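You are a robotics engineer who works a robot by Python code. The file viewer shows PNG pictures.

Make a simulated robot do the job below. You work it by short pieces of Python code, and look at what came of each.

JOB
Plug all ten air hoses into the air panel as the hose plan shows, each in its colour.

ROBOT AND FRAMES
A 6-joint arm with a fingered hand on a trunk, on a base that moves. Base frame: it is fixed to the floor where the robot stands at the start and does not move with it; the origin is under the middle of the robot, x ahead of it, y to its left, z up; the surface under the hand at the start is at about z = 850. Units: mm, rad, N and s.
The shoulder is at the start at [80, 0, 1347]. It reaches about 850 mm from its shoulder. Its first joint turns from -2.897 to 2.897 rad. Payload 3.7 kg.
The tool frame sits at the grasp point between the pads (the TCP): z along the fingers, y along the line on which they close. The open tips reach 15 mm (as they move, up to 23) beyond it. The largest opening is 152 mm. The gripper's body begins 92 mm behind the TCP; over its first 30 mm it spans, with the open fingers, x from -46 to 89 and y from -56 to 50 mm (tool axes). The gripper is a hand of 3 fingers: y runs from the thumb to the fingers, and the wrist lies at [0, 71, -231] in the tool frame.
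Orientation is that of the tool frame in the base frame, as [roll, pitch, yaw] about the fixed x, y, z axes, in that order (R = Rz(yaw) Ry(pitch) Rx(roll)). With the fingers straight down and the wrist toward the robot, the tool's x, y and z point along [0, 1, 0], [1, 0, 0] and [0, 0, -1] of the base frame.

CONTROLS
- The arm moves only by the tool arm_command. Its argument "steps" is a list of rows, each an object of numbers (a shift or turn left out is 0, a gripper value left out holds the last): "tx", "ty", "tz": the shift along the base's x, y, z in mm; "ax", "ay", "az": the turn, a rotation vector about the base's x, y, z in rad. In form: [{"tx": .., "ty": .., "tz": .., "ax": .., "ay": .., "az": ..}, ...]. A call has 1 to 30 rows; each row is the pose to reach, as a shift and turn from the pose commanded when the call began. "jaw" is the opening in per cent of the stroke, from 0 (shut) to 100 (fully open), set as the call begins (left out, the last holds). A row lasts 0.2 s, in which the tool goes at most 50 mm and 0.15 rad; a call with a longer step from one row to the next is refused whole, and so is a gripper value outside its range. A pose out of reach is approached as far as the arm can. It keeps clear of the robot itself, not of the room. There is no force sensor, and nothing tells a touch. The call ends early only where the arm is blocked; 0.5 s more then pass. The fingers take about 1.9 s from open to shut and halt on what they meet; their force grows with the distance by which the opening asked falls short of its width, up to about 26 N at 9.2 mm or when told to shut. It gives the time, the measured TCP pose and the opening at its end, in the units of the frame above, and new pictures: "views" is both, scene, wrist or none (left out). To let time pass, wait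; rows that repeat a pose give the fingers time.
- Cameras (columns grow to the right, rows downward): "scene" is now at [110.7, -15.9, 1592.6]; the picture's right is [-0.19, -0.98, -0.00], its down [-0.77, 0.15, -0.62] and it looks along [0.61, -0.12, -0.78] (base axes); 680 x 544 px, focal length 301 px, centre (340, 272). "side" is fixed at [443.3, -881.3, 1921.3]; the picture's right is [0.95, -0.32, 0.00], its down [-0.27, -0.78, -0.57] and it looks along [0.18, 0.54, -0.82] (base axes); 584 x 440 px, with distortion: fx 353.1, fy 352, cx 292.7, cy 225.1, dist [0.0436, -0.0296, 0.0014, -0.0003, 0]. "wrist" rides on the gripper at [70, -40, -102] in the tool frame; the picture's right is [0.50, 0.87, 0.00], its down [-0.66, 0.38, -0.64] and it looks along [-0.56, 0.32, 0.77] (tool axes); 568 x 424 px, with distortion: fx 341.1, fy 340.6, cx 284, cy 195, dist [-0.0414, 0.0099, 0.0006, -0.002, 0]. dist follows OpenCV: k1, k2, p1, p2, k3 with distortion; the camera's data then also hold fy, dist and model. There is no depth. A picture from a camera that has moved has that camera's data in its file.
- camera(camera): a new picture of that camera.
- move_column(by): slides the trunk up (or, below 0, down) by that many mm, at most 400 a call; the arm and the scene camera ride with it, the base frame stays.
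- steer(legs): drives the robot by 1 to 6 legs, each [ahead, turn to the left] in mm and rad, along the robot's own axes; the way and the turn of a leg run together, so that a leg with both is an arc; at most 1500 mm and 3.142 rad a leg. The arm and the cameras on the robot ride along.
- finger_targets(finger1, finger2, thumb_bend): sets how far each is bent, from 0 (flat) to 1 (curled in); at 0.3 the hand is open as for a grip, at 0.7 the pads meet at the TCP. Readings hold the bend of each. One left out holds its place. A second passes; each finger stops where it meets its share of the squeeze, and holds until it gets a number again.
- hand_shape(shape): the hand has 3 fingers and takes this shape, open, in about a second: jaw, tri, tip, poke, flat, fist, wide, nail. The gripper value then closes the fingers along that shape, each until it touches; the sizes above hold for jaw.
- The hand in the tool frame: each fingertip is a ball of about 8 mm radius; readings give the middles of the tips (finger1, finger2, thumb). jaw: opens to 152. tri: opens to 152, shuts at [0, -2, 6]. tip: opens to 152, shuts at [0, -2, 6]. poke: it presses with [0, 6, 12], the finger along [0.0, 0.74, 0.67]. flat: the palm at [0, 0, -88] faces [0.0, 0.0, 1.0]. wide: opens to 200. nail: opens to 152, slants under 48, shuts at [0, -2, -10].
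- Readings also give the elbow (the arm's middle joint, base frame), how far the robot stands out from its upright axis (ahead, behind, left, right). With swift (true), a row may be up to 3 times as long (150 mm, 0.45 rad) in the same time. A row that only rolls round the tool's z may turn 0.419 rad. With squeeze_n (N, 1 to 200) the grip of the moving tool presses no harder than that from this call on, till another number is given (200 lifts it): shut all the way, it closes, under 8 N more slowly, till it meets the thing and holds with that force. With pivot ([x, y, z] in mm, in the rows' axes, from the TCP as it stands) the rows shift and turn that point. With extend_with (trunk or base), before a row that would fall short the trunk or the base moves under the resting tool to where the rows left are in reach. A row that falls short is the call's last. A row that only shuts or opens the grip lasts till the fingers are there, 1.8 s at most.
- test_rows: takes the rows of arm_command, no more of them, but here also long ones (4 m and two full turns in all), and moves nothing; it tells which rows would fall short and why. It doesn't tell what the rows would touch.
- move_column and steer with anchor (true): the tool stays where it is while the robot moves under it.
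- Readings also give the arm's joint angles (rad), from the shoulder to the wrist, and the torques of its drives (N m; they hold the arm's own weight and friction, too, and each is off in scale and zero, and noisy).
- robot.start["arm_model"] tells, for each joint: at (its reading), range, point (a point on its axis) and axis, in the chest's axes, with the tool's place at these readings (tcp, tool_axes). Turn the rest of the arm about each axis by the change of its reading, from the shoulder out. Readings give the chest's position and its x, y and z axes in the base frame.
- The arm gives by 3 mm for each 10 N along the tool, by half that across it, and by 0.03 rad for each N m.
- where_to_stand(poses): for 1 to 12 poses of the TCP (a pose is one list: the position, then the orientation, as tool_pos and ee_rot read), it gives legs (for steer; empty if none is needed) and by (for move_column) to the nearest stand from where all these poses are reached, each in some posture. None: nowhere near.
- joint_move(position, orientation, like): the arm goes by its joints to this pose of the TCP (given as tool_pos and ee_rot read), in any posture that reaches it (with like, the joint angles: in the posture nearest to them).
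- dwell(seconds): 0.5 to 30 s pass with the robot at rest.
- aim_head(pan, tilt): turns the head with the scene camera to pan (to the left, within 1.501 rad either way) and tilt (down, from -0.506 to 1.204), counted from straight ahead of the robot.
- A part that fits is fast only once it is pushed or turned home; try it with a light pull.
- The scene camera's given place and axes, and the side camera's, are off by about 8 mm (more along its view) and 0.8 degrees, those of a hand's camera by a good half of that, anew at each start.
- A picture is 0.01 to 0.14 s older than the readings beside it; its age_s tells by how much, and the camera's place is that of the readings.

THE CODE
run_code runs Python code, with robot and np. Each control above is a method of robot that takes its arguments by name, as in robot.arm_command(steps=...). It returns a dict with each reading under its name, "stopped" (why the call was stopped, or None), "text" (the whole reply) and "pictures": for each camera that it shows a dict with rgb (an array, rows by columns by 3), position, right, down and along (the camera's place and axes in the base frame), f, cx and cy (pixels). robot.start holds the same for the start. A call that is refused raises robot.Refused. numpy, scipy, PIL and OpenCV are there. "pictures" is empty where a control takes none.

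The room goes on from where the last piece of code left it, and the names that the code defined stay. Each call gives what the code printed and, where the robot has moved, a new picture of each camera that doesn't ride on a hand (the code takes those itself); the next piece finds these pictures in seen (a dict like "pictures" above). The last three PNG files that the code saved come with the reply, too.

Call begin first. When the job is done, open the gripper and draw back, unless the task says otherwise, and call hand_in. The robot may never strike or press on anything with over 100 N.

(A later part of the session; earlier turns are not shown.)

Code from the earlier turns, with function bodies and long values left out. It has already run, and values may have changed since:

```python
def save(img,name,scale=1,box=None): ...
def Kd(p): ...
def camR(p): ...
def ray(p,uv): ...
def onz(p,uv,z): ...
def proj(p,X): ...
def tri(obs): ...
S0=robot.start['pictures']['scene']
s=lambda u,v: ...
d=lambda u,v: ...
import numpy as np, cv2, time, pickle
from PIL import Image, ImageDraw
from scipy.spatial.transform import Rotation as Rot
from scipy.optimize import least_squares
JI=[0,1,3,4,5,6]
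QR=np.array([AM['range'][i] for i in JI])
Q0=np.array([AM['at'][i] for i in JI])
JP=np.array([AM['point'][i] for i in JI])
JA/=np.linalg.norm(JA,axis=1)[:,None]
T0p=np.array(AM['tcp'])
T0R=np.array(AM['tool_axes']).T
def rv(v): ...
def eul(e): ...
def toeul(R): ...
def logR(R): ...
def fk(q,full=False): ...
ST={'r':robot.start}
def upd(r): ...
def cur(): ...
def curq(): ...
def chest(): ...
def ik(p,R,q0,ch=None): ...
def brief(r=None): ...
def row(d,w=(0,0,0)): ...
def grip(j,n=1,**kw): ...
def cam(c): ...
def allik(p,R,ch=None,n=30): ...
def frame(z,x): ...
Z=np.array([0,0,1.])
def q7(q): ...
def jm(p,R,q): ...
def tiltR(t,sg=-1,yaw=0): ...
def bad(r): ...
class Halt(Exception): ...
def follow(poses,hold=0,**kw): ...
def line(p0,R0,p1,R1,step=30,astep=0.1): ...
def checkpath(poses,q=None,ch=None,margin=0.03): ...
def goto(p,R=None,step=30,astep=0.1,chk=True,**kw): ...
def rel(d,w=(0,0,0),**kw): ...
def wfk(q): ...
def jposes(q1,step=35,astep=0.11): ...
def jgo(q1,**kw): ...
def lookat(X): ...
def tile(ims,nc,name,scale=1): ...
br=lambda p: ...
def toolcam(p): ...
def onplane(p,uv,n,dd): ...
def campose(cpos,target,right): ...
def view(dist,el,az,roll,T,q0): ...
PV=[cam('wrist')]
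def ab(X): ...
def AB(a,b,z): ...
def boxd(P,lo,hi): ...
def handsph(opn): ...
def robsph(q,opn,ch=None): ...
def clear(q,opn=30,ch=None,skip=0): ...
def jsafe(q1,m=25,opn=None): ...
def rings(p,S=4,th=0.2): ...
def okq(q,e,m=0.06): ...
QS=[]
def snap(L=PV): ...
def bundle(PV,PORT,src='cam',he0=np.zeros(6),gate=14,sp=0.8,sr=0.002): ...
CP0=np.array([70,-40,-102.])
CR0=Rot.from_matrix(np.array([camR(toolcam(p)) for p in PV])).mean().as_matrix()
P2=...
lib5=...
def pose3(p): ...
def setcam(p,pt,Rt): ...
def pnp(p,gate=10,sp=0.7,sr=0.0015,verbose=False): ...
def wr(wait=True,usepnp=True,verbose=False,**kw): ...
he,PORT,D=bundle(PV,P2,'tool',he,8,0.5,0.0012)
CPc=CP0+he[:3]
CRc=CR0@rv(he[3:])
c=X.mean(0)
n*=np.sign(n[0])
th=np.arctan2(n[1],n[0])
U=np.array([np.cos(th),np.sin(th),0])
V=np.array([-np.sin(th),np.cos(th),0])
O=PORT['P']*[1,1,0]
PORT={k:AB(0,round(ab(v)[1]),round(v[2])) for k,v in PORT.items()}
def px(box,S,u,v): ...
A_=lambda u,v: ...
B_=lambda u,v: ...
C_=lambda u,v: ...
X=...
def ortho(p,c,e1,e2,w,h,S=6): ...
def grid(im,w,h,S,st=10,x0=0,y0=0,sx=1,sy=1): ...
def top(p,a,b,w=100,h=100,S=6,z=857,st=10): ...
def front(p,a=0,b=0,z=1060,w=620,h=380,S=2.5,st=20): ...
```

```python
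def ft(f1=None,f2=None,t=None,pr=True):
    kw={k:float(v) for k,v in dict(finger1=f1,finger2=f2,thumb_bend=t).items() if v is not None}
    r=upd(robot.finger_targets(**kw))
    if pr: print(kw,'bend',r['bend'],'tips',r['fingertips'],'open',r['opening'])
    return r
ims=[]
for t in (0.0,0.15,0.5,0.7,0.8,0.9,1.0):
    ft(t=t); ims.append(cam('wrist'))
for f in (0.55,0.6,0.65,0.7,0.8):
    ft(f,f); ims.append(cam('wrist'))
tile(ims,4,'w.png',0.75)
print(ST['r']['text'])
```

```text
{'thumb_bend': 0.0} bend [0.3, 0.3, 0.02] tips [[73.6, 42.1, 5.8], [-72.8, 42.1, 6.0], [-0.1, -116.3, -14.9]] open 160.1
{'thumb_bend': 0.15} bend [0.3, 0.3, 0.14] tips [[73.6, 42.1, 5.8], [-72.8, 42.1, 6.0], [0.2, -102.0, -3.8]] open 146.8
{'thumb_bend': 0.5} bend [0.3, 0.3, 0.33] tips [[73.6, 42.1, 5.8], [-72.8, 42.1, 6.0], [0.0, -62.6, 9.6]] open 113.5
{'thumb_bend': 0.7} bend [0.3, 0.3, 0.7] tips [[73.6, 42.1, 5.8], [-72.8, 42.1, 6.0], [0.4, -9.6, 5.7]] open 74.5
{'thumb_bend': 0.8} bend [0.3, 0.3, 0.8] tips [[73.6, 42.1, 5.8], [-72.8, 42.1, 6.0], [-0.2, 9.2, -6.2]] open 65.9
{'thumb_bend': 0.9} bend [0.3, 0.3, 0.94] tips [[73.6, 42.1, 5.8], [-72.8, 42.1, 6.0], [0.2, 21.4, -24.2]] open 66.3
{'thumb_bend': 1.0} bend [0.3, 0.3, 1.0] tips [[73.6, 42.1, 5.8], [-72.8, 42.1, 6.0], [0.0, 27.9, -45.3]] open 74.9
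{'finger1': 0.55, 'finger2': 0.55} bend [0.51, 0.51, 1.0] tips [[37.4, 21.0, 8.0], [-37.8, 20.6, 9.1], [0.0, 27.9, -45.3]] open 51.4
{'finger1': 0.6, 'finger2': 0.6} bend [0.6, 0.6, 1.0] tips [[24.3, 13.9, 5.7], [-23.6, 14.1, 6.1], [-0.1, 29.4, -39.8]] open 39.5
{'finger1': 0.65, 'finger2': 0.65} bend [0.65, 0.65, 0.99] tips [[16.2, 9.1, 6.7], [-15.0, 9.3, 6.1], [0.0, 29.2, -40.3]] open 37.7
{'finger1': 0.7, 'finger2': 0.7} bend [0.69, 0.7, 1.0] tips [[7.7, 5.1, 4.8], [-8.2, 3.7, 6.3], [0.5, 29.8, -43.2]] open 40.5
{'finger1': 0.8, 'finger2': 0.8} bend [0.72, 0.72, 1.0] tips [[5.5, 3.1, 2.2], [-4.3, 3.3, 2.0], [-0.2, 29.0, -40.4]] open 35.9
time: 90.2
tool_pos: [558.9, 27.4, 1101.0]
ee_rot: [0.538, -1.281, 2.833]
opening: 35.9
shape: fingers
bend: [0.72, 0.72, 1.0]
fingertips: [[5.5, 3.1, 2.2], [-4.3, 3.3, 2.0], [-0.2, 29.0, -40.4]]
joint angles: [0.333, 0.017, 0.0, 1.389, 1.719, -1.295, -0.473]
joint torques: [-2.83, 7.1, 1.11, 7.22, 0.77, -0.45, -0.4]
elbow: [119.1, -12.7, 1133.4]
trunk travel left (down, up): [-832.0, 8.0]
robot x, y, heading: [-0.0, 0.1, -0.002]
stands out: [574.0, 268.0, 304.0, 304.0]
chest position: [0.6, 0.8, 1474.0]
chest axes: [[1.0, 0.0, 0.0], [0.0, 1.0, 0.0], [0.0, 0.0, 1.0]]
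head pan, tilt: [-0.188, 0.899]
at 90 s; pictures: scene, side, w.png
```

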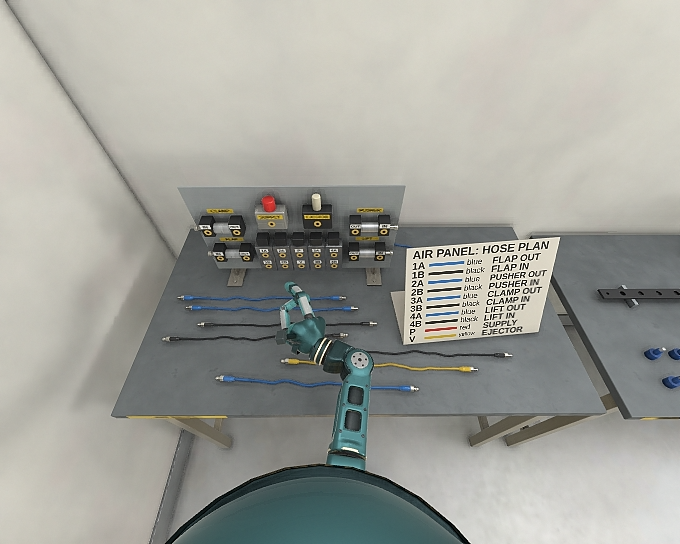

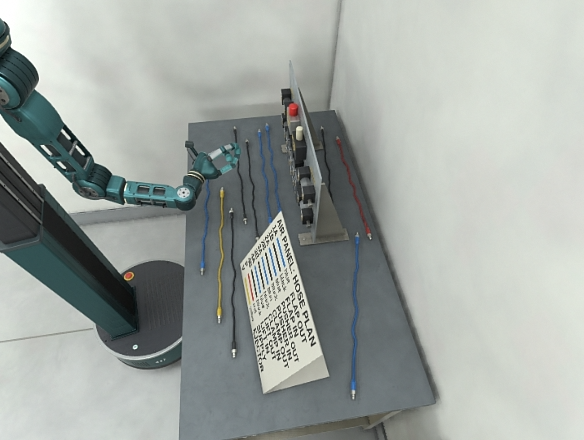

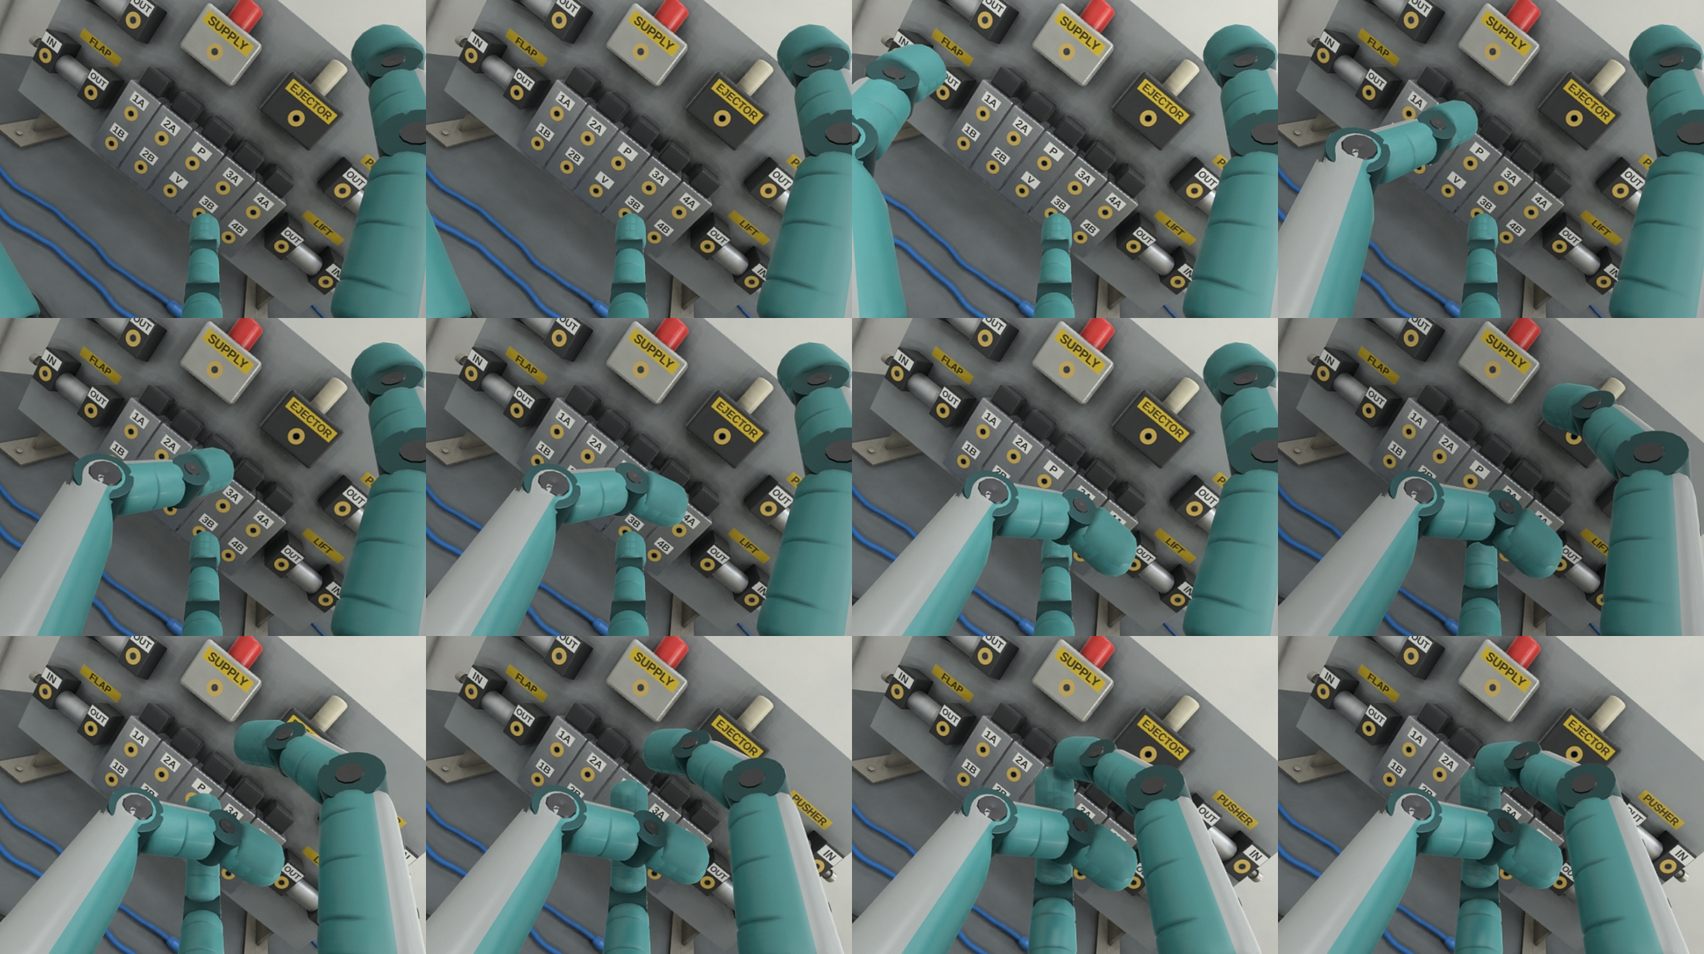

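```python
lib6=r'''
def rvf(v):
    t=np.sqrt(v[0]*v[0]+v[1]*v[1]+v[2]*v[2])
    if t<1e-12: return np.eye(3)
    x,y,z=v[0]/t,v[1]/t,v[2]/t;c=np.cos(t);s=np.sin(t);C=1-c
    return np.array([[c+x*x*C,x*y*C-z*s,x*z*C+y*s],[y*x*C+z*s,c+y*y*C,y*z*C-x*s],[z*x*C-y*s,z*y*C+x*s,c+z*z*C]])
rv=rvf
WT=T0R.T@(JP[4]-T0p); SH=JP[1]; L1=np.linalg.norm(JP[2]-SH); L2=np.linalg.norm(JP[4]-JP[2])
_el=lambda v:np.arctan2(v[2],np.hypot(v[0],v[1]))
E1=_el(JP[2]-SH);E2=_el(JP[4]-JP[2]);AZ0=np.arctan2((JP[4]-SH)[1],(JP[4]-SH)[0])
def sang(a,b,ax):
    a=a-ax*(a@ax);b=b-ax*(b@ax);return np.arctan2(ax@np.cross(a,b),a@b)
Q6Z=Q0[4]+sang(JA[5],JA[3]*np.sign(1),JA[4])
wrap=lambda a:(a+np.pi)%(2*np.pi)-np.pi
SG7=1 if abs(wrap(Q6Z))<1 else -1
Q6Z=wrap(Q6Z+(0 if SG7==1 else np.pi))
def aik(p,R,ch=None):
    cp,cR=ch if ch is not None else chest()
    pl=cR.T@(np.array(p)-cp);Rl=cR.T@R;w=pl+Rl@WT-SH;D=np.linalg.norm(w)
    if D>L1+L2-0.5 or D<120: return []
    al=np.arccos((L1*L1+D*D-L2*L2)/(2*L1*D));be=np.arccos((L2*L2+D*D-L1*L1)/(2*L2*D))
    e1=_el(w)-al;e2=_el(w)+be
    q=np.zeros(6);q[0]=Q0[0]-wrap(np.arctan2(w[1],w[0])-AZ0);q[1]=Q0[1]+e1-E1;q[2]=Q0[2]+(e2-E2)-(e1-E1)
    Ra=rv(JA[0]*(q[0]-Q0[0]))@rv(JA[1]*(q[1]-Q0[1]))@rv(JA[2]*(q[2]-Q0[2]))
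    M=Ra.T@Rl@T0R.T;f=M@JA[5];an=np.arccos(np.clip(SG7*f@JA[3],-1,1));out=[]
    for sg in(-1,1):
        q=q.copy();q[4]=Q6Z+sg*an;R6=rv(JA[4]*(q[4]-Q0[4]))
        d5=sang(R6@JA[5],f,JA[3]);q[3]=wrap(Q0[3]+d5);N=(rv(JA[3]*d5)@R6).T@M
        q[5]=wrap(Q0[5]+sang(JA[4],N@JA[4],JA[5]));out.append(q)
    return out
def marg(q): return min((q-QR[:,0]).min(),(QR[:,1]-q).min(),q[2]-0.45)
def checkpath(poses,q=None,ch=None,margin=0.03,jump=0.7):
    q=curq() if q is None else q; qs=[]
    for p,R in poses:
        s=aik(p,R,ch)
        if not s: return False,qs+[None]
        q2=min(s,key=lambda x:np.abs(x-q).sum())
        if np.abs(q2-q).max()>jump or marg(q2)<margin: return False,qs+[q2]
        q=q2;qs.append(q)
    return True,qs
G=np.array([0,8.,6.])
def gR(n,t):
    n=np.array(n,float);n=n/np.linalg.norm(n);x=np.cross(n,Z);x/=np.linalg.norm(x);up=np.cross(x,n)
    return np.array([x,-n*np.cos(t)-up*np.sin(t),n*np.sin(t)-up*np.cos(t)]).T
def gpose(X,n,t):
    R=gR(n,t);return X-R@G,R
'''
open('lib6.py','w').write(lib6); exec(lib6)
print(Q6Z,SG7,curq(),aik(*wfk(curq())))
OBST={'table':([-420,-840,780],[290,450,850]),'panel':([0,-310,900],[55,310,1240]),'back':([50,-260,850],[170,260,1100]),'card':([-225,-750,850],[0,-300,1135]),'wall':([290,-2000,0],[500,2000,2500])}
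Rb=rv([0,0,th])
t=np.radians(40)
T=[('ins',k,gpose(PORT[k]-U*25,U,t)) for k in('1B','V','4B','FI','LI','CI','PI','SU')]
T+=[('pick',(a,b,sg),gpose(AB(a,b,858),V*sg,t)) for a,b,sg in[(-57,420,1),(-57,-120,-1),(-150,340,1),(-150,-220,-1),(-235,-80,1),(-325,240,1),(-325,-320,-1)]]
for a0 in(-736,-660,-600):
  for kind,k,(p,R) in T:
    o=[]
    for z in(1200,1270,1340,1410,1475):
        ch=(AB(a0,-60,z),Rb);s_=[q for q in aik(p,R,ch) if q[4]<0]
        o.append('%5.2f/%5.2f/%4.0f'%(marg(s_[0]),s_[0][4],clear(s_[0],20,ch,22)['table']) if s_ else ' '*16)
    print(a0,kind,str(k).ljust(17),' | '.join(o))
```

```text
-0.00011599835185416296 1 [ 0.333  0.017  1.389  1.719 -1.295 -0.473] [array([ 0.333,  0.017,  1.39 ,  1.719, -1.295, -0.473]), array([ 0.333,  0.017,  1.39 , -1.423,  1.295,  2.669])]
-736 ins 1B                 0.20/-0.94/  39 |  0.33/-0.76/  91 |  0.55/-0.57/ 152 |  0.60/-0.40/ 189 |  0.16/-0.39/ 189
-736 ins V                 -0.02/-0.95/  25 |  0.03/-0.74/  79 |  0.13/-0.52/ 140 |  0.38/-0.28/ 189 |  0.42/-0.14/ 189
-736 ins 4B                -0.05/-0.95/  24 | -0.01/-0.74/  78 |  0.06/-0.51/ 139 |  0.26/-0.27/ 189 |  0.44/-0.11/ 189
-736 ins FI                 0.48/-0.96/ 104 |  0.65/-0.84/ 149 |  0.53/-0.71/ 207 |  0.19/-0.61/ 229 |                 
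-736 ins LI                 0.19/-1.03/  60 |  0.31/-0.86/ 104 |  0.48/-0.68/ 160 |  0.72/-0.51/ 224 |  0.40/-0.40/ 229
-736 ins CI                 0.32/-1.13/ 166 |  0.41/-1.03/ 193 |  0.55/-0.91/ 231 |  0.65/-0.78/ 282 |  0.44/-0.67/ 339
-736 ins PI                 0.08/-1.25/ 125 |  0.14/-1.11/ 151 |  0.24/-0.96/ 187 |  0.37/-0.79/ 236 |  0.57/-0.62/ 290
-736 ins SU                -0.03/-1.34/ 137 |  0.01/-1.21/ 158 |  0.07/-1.05/ 189 |  0.15/-0.87/ 232 |  0.26/-0.68/ 282
-736 pick (-57, 420, 1)                      |                  |                  |                  |                 
-736 pick (-57, -120, -1)                    |                  |                  |                  |                 
-736 pick (-150, 340, 1)     0.39/-1.23/  87 |                  |                  |                  |                 
-736 pick (-150, -220, -1)   0.31/-1.69/  46 |  0.36/-1.65/  92 |                  |                  |                 
-736 pick (-235, -80, 1)    -0.07/-2.08/  31 | -0.06/-2.07/  92 |  0.00/-2.00/  92 |                  |                 
-736 pick (-325, 240, 1)     0.57/-1.44/  33 |  0.64/-1.37/  73 |  0.70/-1.30/  92 |  0.75/-1.25/  92 |  0.29/-1.23/  92
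-736 pick (-325, -320, -1)   0.48/-1.53/  33 |  0.54/-1.47/  72 |  0.59/-1.41/  92 |  0.64/-1.37/  92 |  0.36/-1.33/  92
-660 ins 1B                 0.17/-1.11/   3 |  0.30/-0.91/  53 |  0.49/-0.72/ 114 |  0.80/-0.54/ 180 |  0.71/-0.43/ 189
-660 ins V                 -0.03/-1.12/  -9 |  0.03/-0.88/  43 |  0.11/-0.64/ 108 |  0.29/-0.40/ 175 |  0.85/-0.20/ 189
-660 ins 4B                -0.06/-1.12/ -10 | -0.02/-0.88/  43 |  0.05/-0.63/ 108 |  0.19/-0.39/ 175 |  0.69/-0.17/ 189
-660 ins FI                 0.39/-1.16/  60 |  0.54/-1.02/ 102 |  0.75/-0.89/ 155 |  0.73/-0.77/ 219 |  0.41/-0.70/ 229
-660 ins LI                 0.14/-1.21/  25 |  0.26/-1.03/  67 |  0.43/-0.84/ 121 |  0.67/-0.66/ 184 |  0.85/-0.52/ 229
-660 ins CI                 0.21/-1.33/ 124 |  0.31/-1.23/ 150 |  0.45/-1.10/ 187 |  0.62/-0.97/ 234 |  0.84/-0.85/ 287
-660 ins PI                 0.01/-1.46/  93 |  0.09/-1.31/ 116 |  0.19/-1.14/ 151 |  0.33/-0.95/ 198 |  0.50/-0.77/ 252
-660 ins SU                -0.08/-1.58/ 110 | -0.03/-1.43/ 126 |  0.04/-1.24/ 155 |  0.13/-1.03/ 197 |  0.24/-0.82/ 247
-660 pick (-57, 420, 1)                      |                  |                  |                  |                 
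-660 pick (-57, -120, -1)    0.16/-1.85/  83 | -0.07/-1.78/  92 |                  |                  |                 
-660 pick (-150, 340, 1)     0.76/-1.24/  20 |  0.70/-1.17/  84 |  0.34/-1.12/  92 |                  |                 
-660 pick (-150, -220, -1)   0.28/-1.73/  -5 |  0.31/-1.70/  57 |  0.35/-1.66/  92 |  0.17/-1.58/  92 |                 
-660 pick (-235, -80, 1)    -0.14/-2.15/ -11 | -0.15/-2.16/  51 | -0.13/-2.13/  92 | -0.03/-2.04/  92 |                 
-660 pick (-325, 240, 1)     0.35/-1.40/  21 |  0.54/-1.31/  64 |  0.77/-1.23/  92 |  0.82/-1.18/  92 |  0.67/-1.16/  92
-660 pick (-325, -320, -1)   0.31/-1.51/  22 |  0.51/-1.43/  67 |  0.64/-1.37/  92 |  0.69/-1.32/  92 |  0.72/-1.29/  92
-600 ins 1B                 0.15/-1.23/ -17 |  0.30/-1.01/  33 |  0.50/-0.81/  95 |  0.79/-0.63/ 163 |  0.96/-0.52/ 189
-600 ins V                 -0.03/-1.23/ -28 |  0.04/-0.96/  25 |  0.13/-0.70/  93 |  0.32/-0.45/ 163 |  0.76/-0.26/ 189
-600 ins 4B                -0.06/-1.23/ -29 | -0.01/-0.96/  24 |  0.07/-0.69/  94 |  0.21/-0.44/ 163 |  0.61/-0.22/ 189
-600 ins FI                 0.34/-1.28/  36 |  0.50/-1.15/  78 |  0.71/-1.02/ 131 |  0.96/-0.90/ 192 |  0.72/-0.81/ 229
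-600 ins LI                 0.11/-1.34/   4 |  0.25/-1.14/  47 |  0.43/-0.94/ 101 |  0.67/-0.76/ 165 |  0.99/-0.63/ 229
-600 ins CI                 0.14/-1.47/ 103 |  0.26/-1.36/ 127 |  0.41/-1.23/ 162 |  0.59/-1.09/ 209 |  0.79/-0.97/ 262
-600 ins PI                -0.06/-1.61/  78 |  0.04/-1.45/  97 |  0.17/-1.26/ 131 |  0.33/-1.05/ 179 |  0.51/-0.87/ 233
-600 ins SU                -0.13/-1.76/  99 | -0.07/-1.59/ 110 |  0.02/-1.37/ 135 |  0.12/-1.13/ 178 |  0.25/-0.91/ 230
-600 pick (-57, 420, 1)      0.42/-1.07/  82 | -0.05/-1.01/  92 |                  |                  |                 
-600 pick (-57, -120, -1)    0.10/-1.90/  27 |  0.13/-1.88/  92 |  0.20/-1.81/  92 |                  |                 
-600 pick (-150, 340, 1)     0.77/-1.24/ -11 |  0.86/-1.15/  51 |  0.73/-1.08/  92 |  0.29/-1.05/  92 |                 
-600 pick (-150, -220, -1)   0.25/-1.76/ -31 |  0.28/-1.73/  31 |  0.32/-1.69/  92 |  0.37/-1.64/  92 | -0.02/-1.55/  92
-600 pick (-235, -80, 1)    -0.20/-2.21/ -35 | -0.24/-2.25/  30 | -0.23/-2.23/  92 | -0.15/-2.16/  92 |  0.02/-1.99/  92
-600 pick (-325, 240, 1)     0.18/-1.34/  16 |  0.39/-1.22/  63 |  0.63/-1.13/  92 |  0.92/-1.08/  92 |  0.85/-1.07/  92
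-600 pick (-325, -320, -1)   0.14/-1.46/  20 |  0.35/-1.37/  68 |  0.60/-1.30/  92 |  0.75/-1.25/  92 |  0.78/-1.23/  92
at 90 s; pictures: none, as the robot has not moved
```

```python
upd(robot.hand_shape(shape='jaw'))
jsafe(np.array([0.9,0.55,2.2,0.3,-1.3,-0.3]));brief()
SC=[]
for pan,tl in[(-0.19,0.9),(0.1,0.75),(-0.5,0.8),(-0.19,1.15)]:
    upd(robot.aim_head(pan=pan,tilt=tl));SC.append(cam('scene'))
Dc=cam('side')
save(SC[0],'a.png',2);save(Dc,'b.png',2.5);save(SC[3],'c.png',2)
```

```text
t 96.5 pos [492.9, -384.8, 1501.4] rot [0.975, 0.185, 0.986] open 151.1 q [ 0.901  0.56   2.194  0.307 -1.302 -0.302] chestz 1474.0 stop None
at 101 s; pictures: scene, side, a.png, b.png, c.png
```

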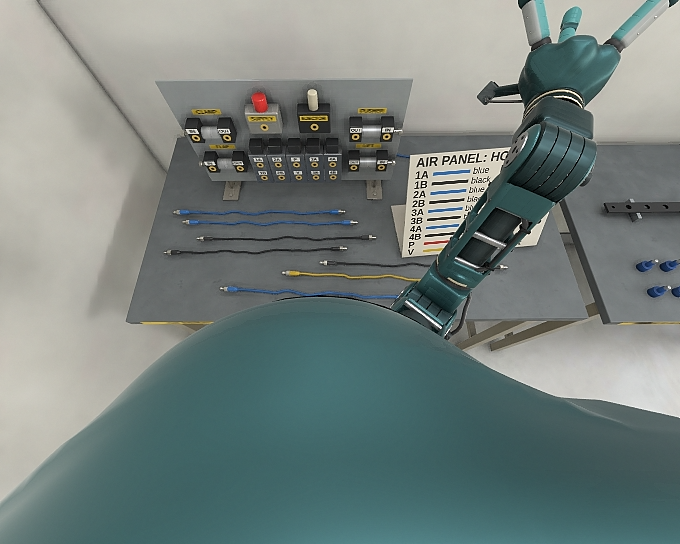

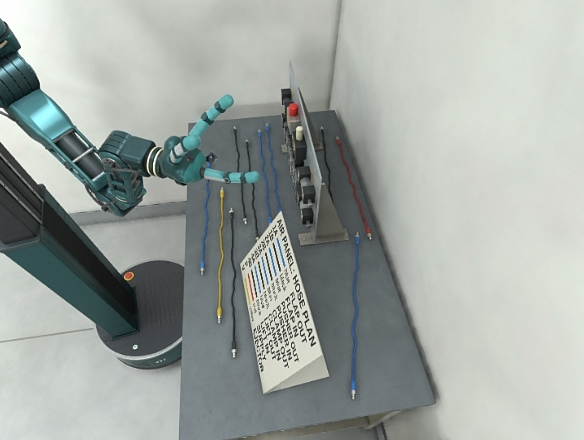

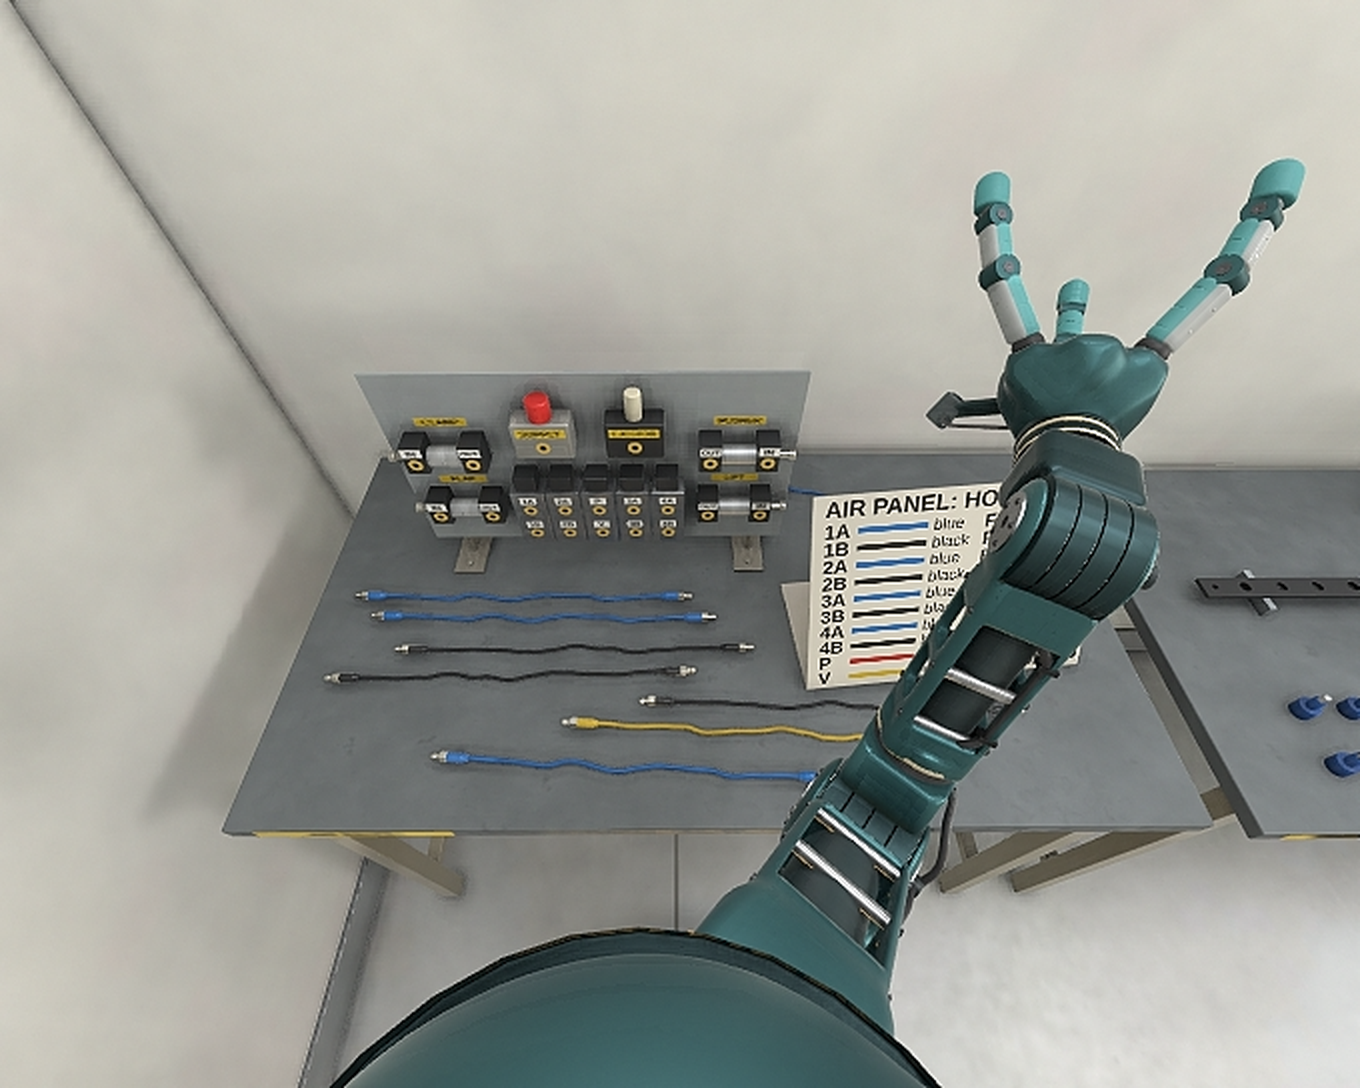

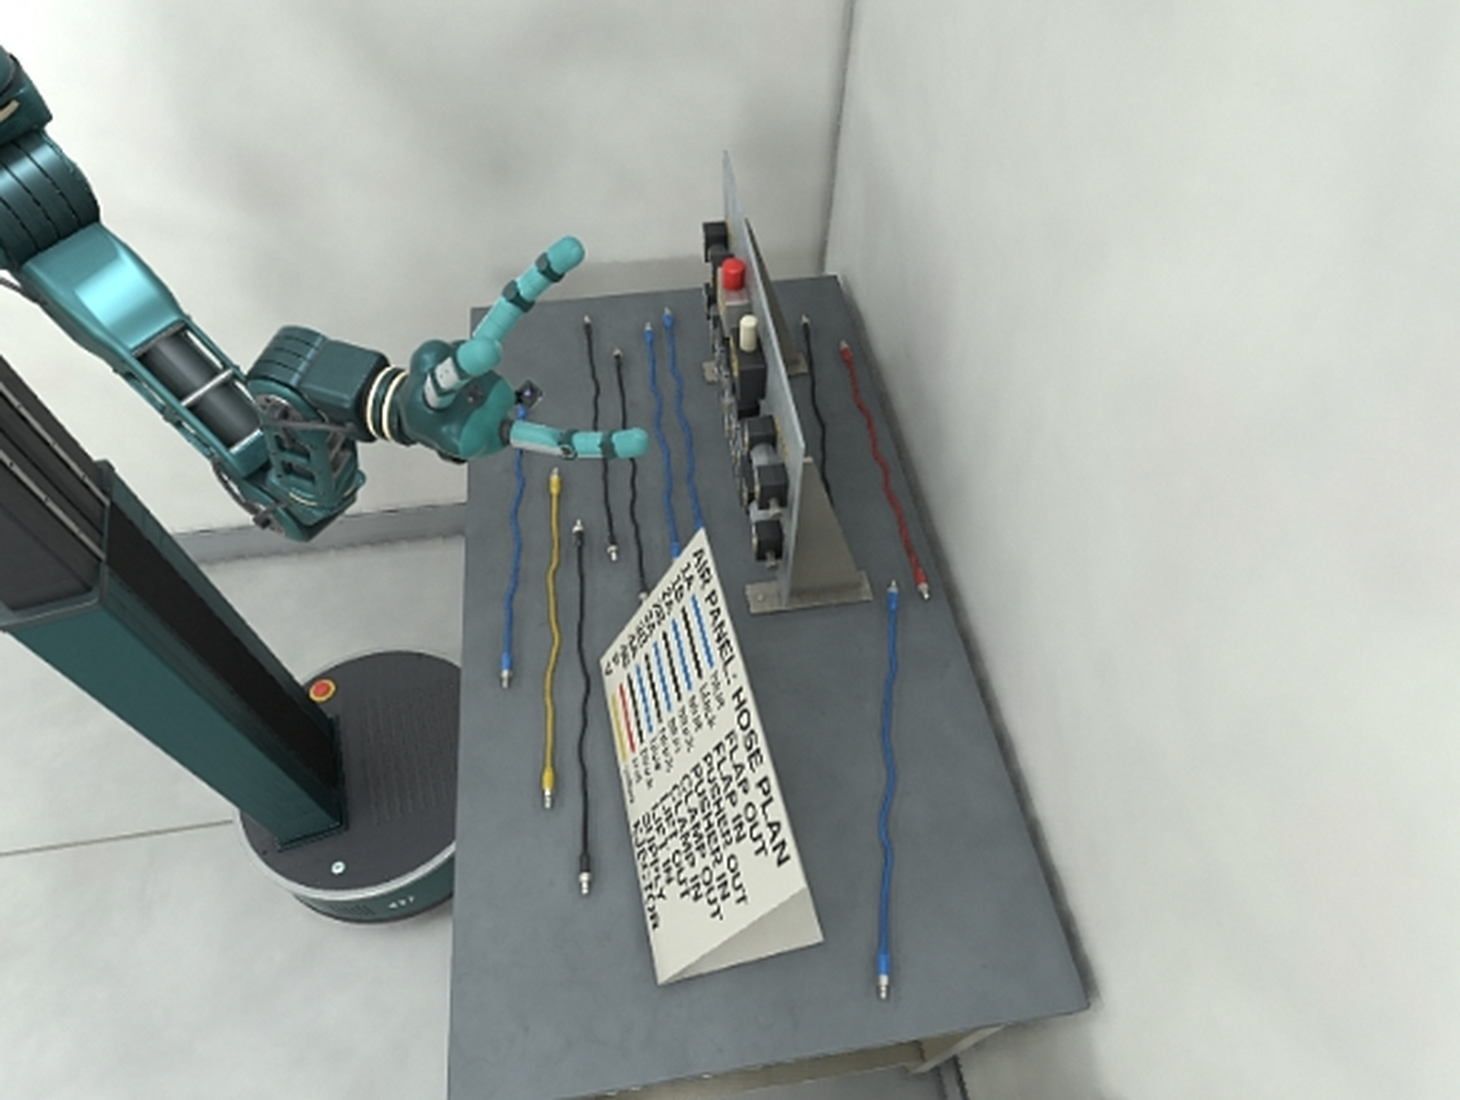

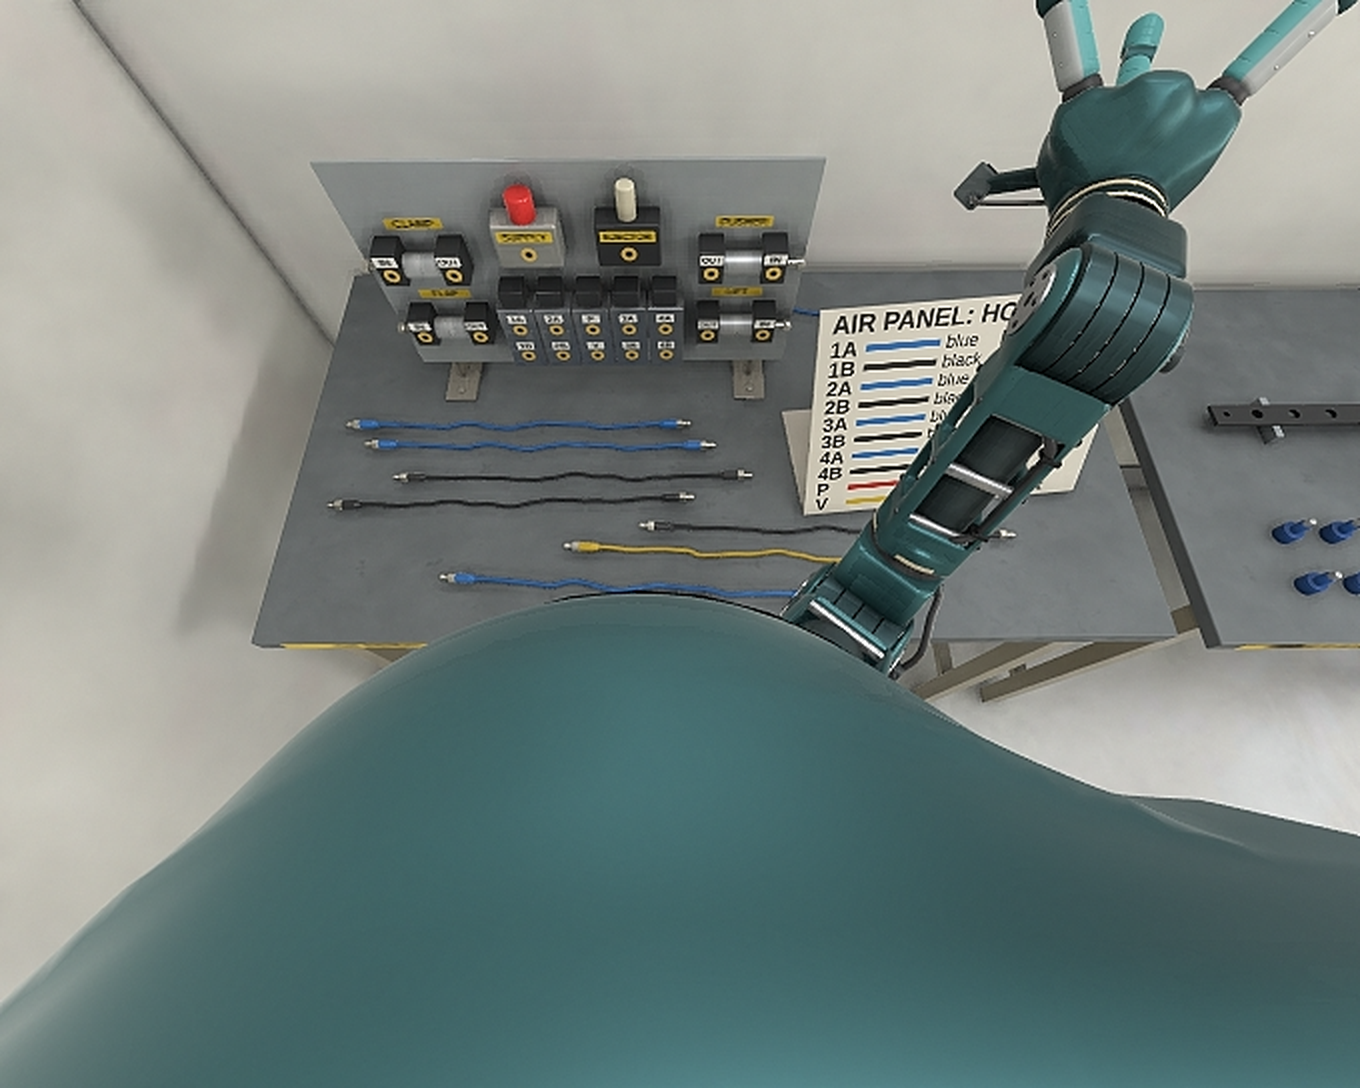

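```python
lib7=r'''
from scipy.ndimage import map_coordinates
def yel(p):
    im=p['rgb'].astype(np.float32);return im[...,0]*0.6+im[...,1]*0.4-im[...,2]
_an=np.linspace(0,2*np.pi,16,endpoint=False)
def ringscore(p,k,sh,Y):
    C=np.cos(_an)[:,None]*V+np.sin(_an)[:,None]*Z
    a=proj(p,PORT[k]+7*C);b=np.r_[proj(p,PORT[k]+14*C),np.repeat(proj(p,PORT[k]),6,0)]
    f=lambda uv:map_coordinates(Y,[(uv[None,:,1]+sh[:,1,None]),(uv[None,:,0]+sh[:,0,None])],order=1).mean(1)
    return f(a)-f(b)
def findrings(p,rng=12,minsc=12):
    Y=np.clip(yel(p),0,90);g=np.arange(-rng,rng+.1,1.);sh=np.array(np.meshgrid(g,g)).reshape(2,-1).T
    s0=sh[sum(ringscore(p,k,sh,Y) for k in PORT).argmax()];g=np.arange(-2.5,2.51,.125);sh=np.array(np.meshgrid(g,g)).reshape(2,-1).T+s0;out={}
    for k in PORT:
        sc=ringscore(p,k,sh,Y)
        if sc.max()>minsc:
            w=np.maximum(sc-0.8*sc.max(),0);out[k]=proj(p,PORT[k])[0]+w@sh/w.sum()
    return out
def corr(p,x):
    q=dict(p);R=camR(p);Rc=R@rv(x[3:]);q.update(position=p['position']+R@x[:3],right=Rc[:,0],down=Rc[:,1],along=Rc[:,2]);return q
'''
open('lib7.py','w').write(lib7); exec(lib7)
SCall=SC+[S0]
FR=[findrings(p) for p in SCall];print([len(f) for f in FR])
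def f(x): return np.concatenate([(proj(corr(p,x),[PORT[k] for k in fr])-np.array(list(fr.values()))).ravel() for p,fr in zip(SCall,FR)]+[x[:3]/30])
s_=least_squares(f,np.zeros(6),loss='soft_l1',f_scale=0.5,x_scale='jac');XS=s_.x;print(XS,np.sqrt(np.mean(s_.fun**2)))
for p,fr in zip(SCall,FR): print((proj(corr(p,XS),[PORT[k] for k in fr])-np.array(list(fr.values()))).mean(0))
def sc():
    return corr(cam('scene'),XS)
save(top(corr(S0,XS),-180,0,1200,560,1.5,857,50),'a.png')
save(top(corr(SC[0],XS),-180,0,1200,560,1.5,857,50),'b.png')
```

```text
[20, 20, 19, 19, 19]
[-1.268 -2.539 28.26  -0.01  -0.     0.003] 0.24597751631873227
[ 0.037 -0.056]
[-0.039 -0.034]
[-0.062 -0.098]
[-0.032  0.161]
[-0.009  0.023]
at 101 s; pictures: a.png, b.png
```

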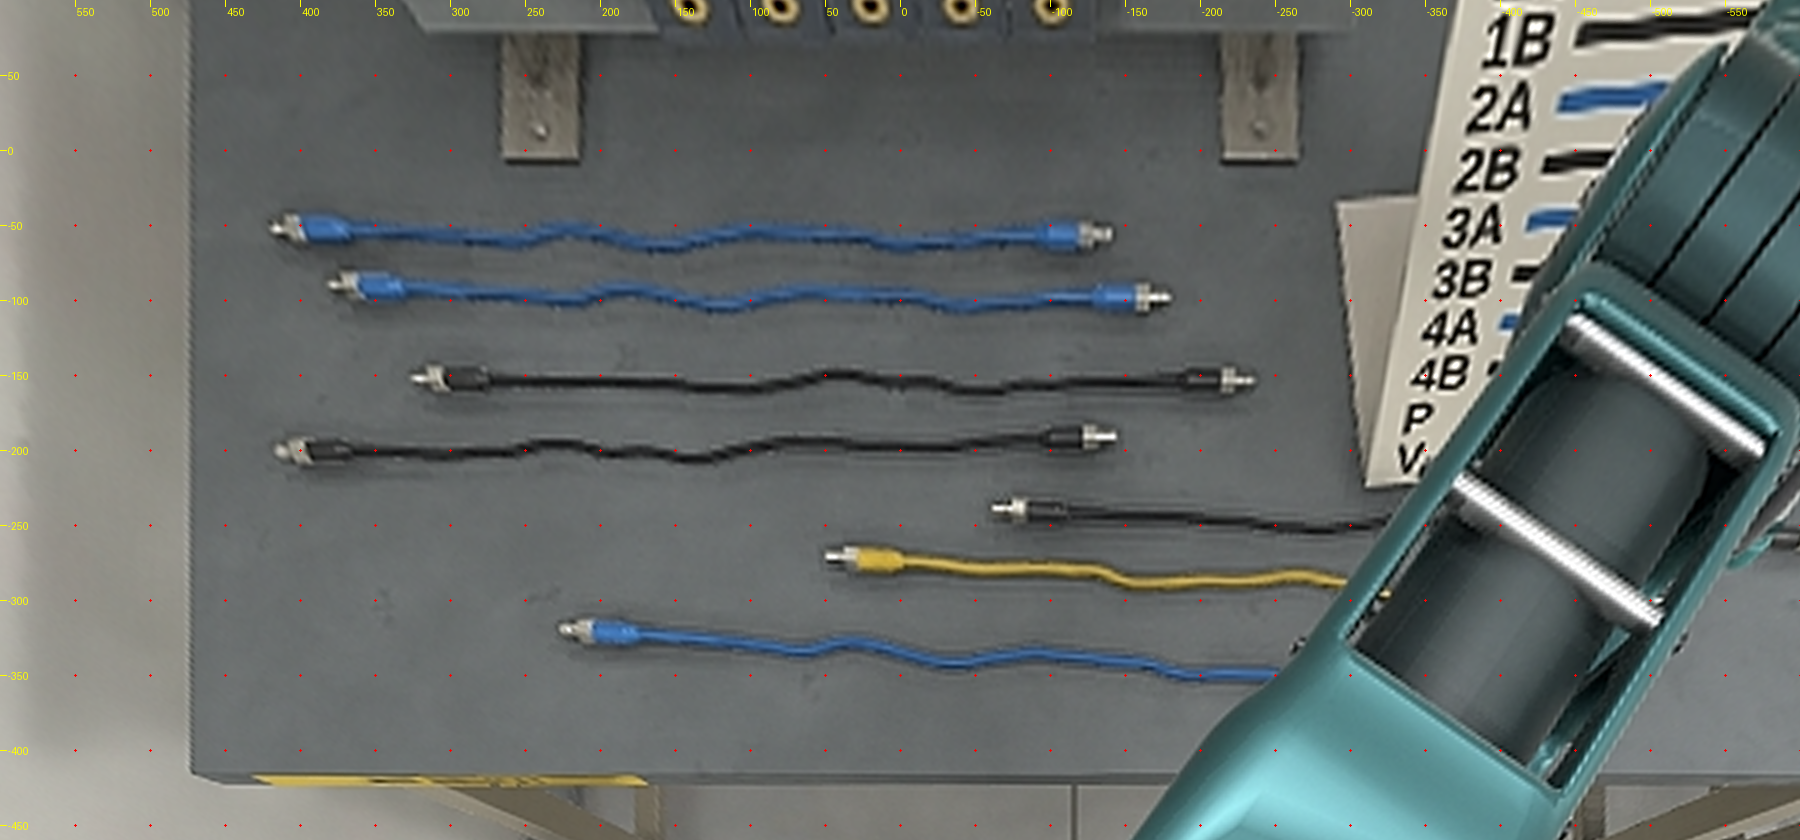

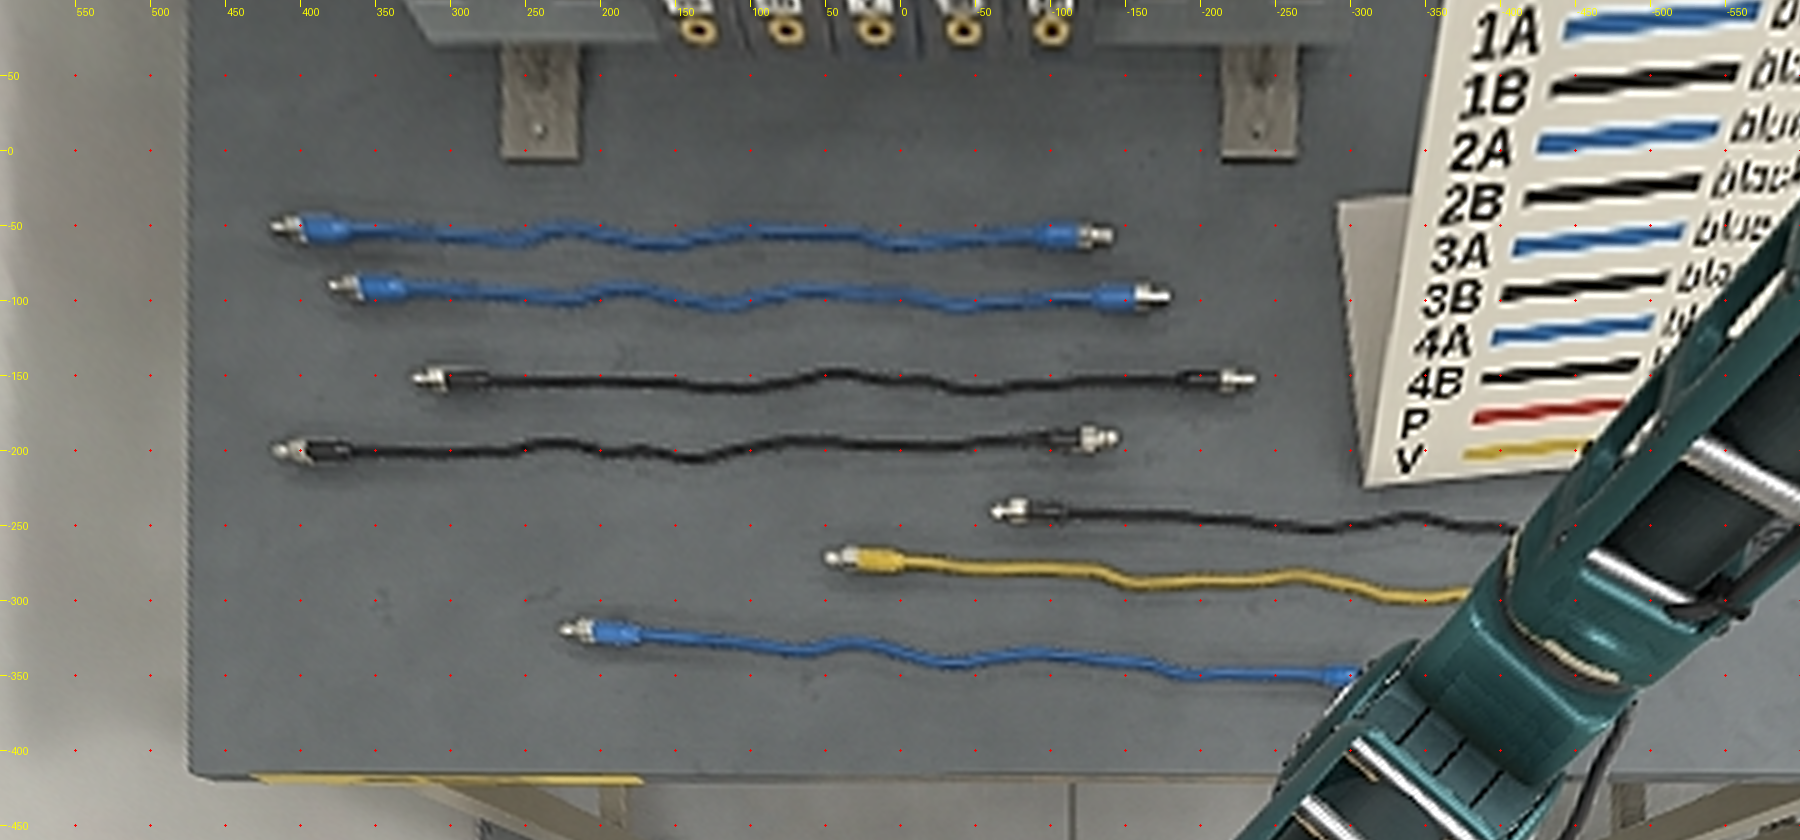

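```python
pts=[((-51,419,857),(668,308)),((-90,381,857),(648,324)),((-152,325,857),(617,349)),((-200,418,857),(587,316)),((-191,-146,857),(614,561)),((-240,-61,857),(578,519)),((-271,51,857),(556,468)),((-415,473,850),(470,308)),((-7,-265,854),(750,613)),((-224,-310,850),(601,661))]
pts=pts[:-1]
Sx=corr(S0,XS)
def f(x):
    D_=corr(Dc,x)
    r1=(proj(D_,[AB(*a) for a,b in pts])-(np.array([b for a,b in pts])+.5)/2.5+.5).ravel()
    r2=[]
    for u1,u2 in[((480,120),(400,168)),((673,102),(418,235)),((113,70),(390,32)),((1031,62),(486,385)),((1035,321),(362,484))]:
        r2.append(tri([(Sx,np.array(s(*u1))-.35),(D_,np.array(d(*u2))-.35)])[1][0]/3)
    return np.r_[r1,r2,x[:2]/10,x[2]/25,x[3:]/0.02]
def tri(obs):
    A=np.zeros((3,3));b=np.zeros(3);rs=[]
    for p,uv in obs:
        o,v=ray(p,uv);M=np.eye(3)-np.outer(v,v);A+=M;b+=M@o;rs.append((o,M))
    X=np.linalg.solve(A,b);return X,np.array([np.linalg.norm(M@(X-o)) for o,M in rs])
s_=least_squares(f,np.zeros(6),x_scale=[1,1,1,.001,.001,.001]);XD=s_.x;print(XD,s_.fun)
def sd(): return corr(cam('side'),XD)
D_=corr(Dc,XD)
for u1,u2 in[((480,120),(400,168)),((673,102),(418,235)),((113,70),(390,32)),((1031,62),(486,385)),((1035,321),(362,484))]:
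    print(ab(tri([(Sx,np.array(s(*u1))-.35),(D_,np.array(d(*u2))-.35)])[0]))
save(top(D_,-50,-200,1450,800,1.2,857,50),'a.png')
for uv in[(345,827),(105,590),(108,460),(278,845)]:
    print([onplane(D_,np.array(uv)/2.5,[0,1,0],y) for y in(-110,-60)])
```

```text
[  0.967   0.523 -17.07    0.009   0.01   -0.   ] [-0.195  0.068  0.236 -0.228  0.033 -0.802  0.098 -0.168  0.187 -0.034  0.233  0.456 -0.123 -0.01  -0.045  0.544 -0.481  0.396  0.018  0.254  0.075  0.086
  0.311  0.097  0.052 -0.683  0.44   0.487 -0.021]
[  15.835   59.324 1206.201]
[  16.044  -64.602 1216.69 ]
[  38.058  289.398 1228.47 ]
[  41.181 -290.703 1228.85 ]
[ -73.854 -297.778 1114.032]
[array([ -64.242, -110.   ,  222.56 ]), array([-96.577, -60.   , 112.95 ])]
[array([ -54.635, -110.   , 1054.901]), array([-86.355, -60.   , 998.566])]
[array([  47.582, -110.   , 1245.632]), array([  22.404,  -60.   , 1201.505])]
[array([-181.063, -110.   ,  236.719]), array([-220.875,  -60.   ,  128.016])]
at 101 s; pictures: a.png
```

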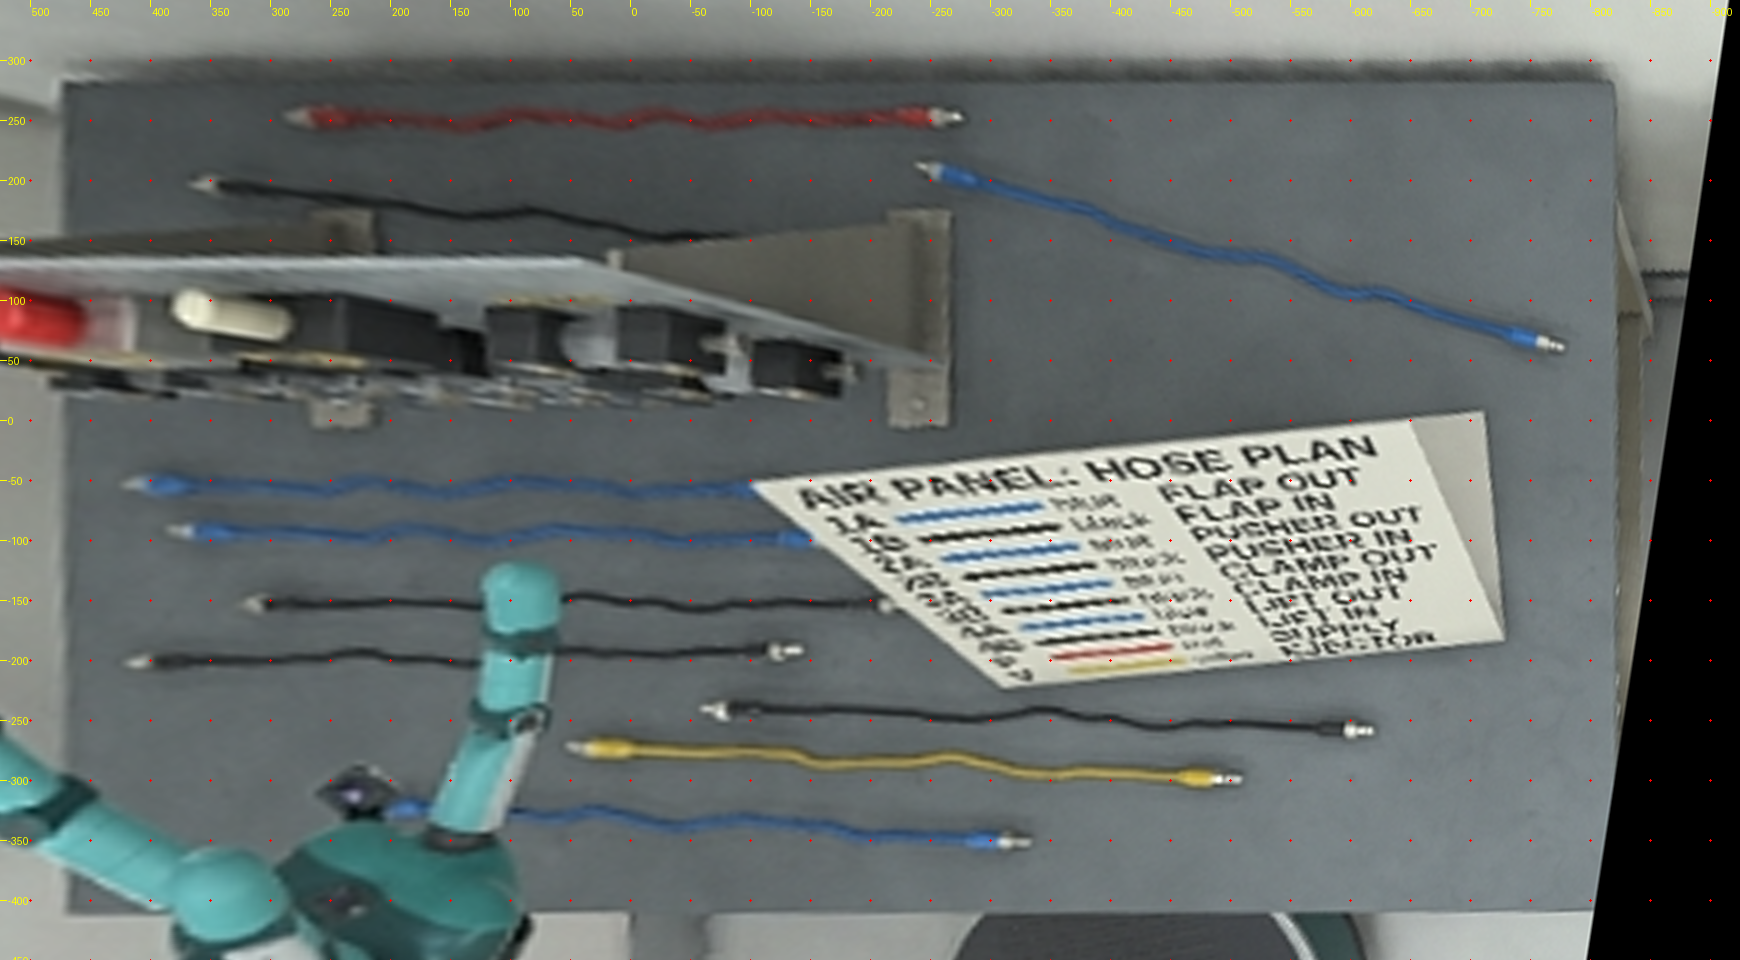

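```python
P_=corr(SC[0],XS)
for nm,uv in dict(floor1=(392,872),floor2=(340,1085),legL=(452,895),legL2=(466,880),legR=(945,890),legR2=(1015,890)).items(): print(nm,ab(onz(P_,np.array(uv)/2,0)))
for nm,uv in dict(skirt1=(170,565),skirt2=(462,530)).items(): print(nm,ab(onz(D_,np.array(uv)/2.5,0)))
print('corner',ab(tri([(P_,(100,160)),(D_,(838/2.5,130/2.5))])[0]))
o1,v1=ray(P_,(100,160));o2,v2=ray(D_,(838/2.5,130/2.5))
tt=np.linalg.solve(np.array([v1[:2],-v2[:2]]).T,(o2-o1)[:2]);print(ab(o1+v1*tt[0]))
print('legL top',ab(onz(P_,(345/2,838/2),800)),'legR top',ab(onz(P_,(1065/2,835/2),800)))
print('card TR',ab(tri([(Sx,(590,201)),(D_,d(487,912))])[0]))
```

```text
floor1 [-321.516  604.314    0.   ]
floor2 [-720.709  598.775    0.   ]
legL [-372.881  441.958    0.   ]
legL2 [-340.433  414.419    0.   ]
legR [-369.452 -773.083    0.   ]
legR2 [-370.495 -945.587    0.   ]
skirt1 [-1380.776   621.935     0.   ]
skirt2 [-634.169  631.554    0.   ]
corner [ 307.335  654.768 1093.734]
[ 312.998  676.122 1136.661]
legL top [-413.045  338.686  800.   ] legR top [-415.415 -649.209  800.   ]
card TR [ -34.847 -716.094 1112.375]
at 101 s; pictures: none, as the robot has not moved
```

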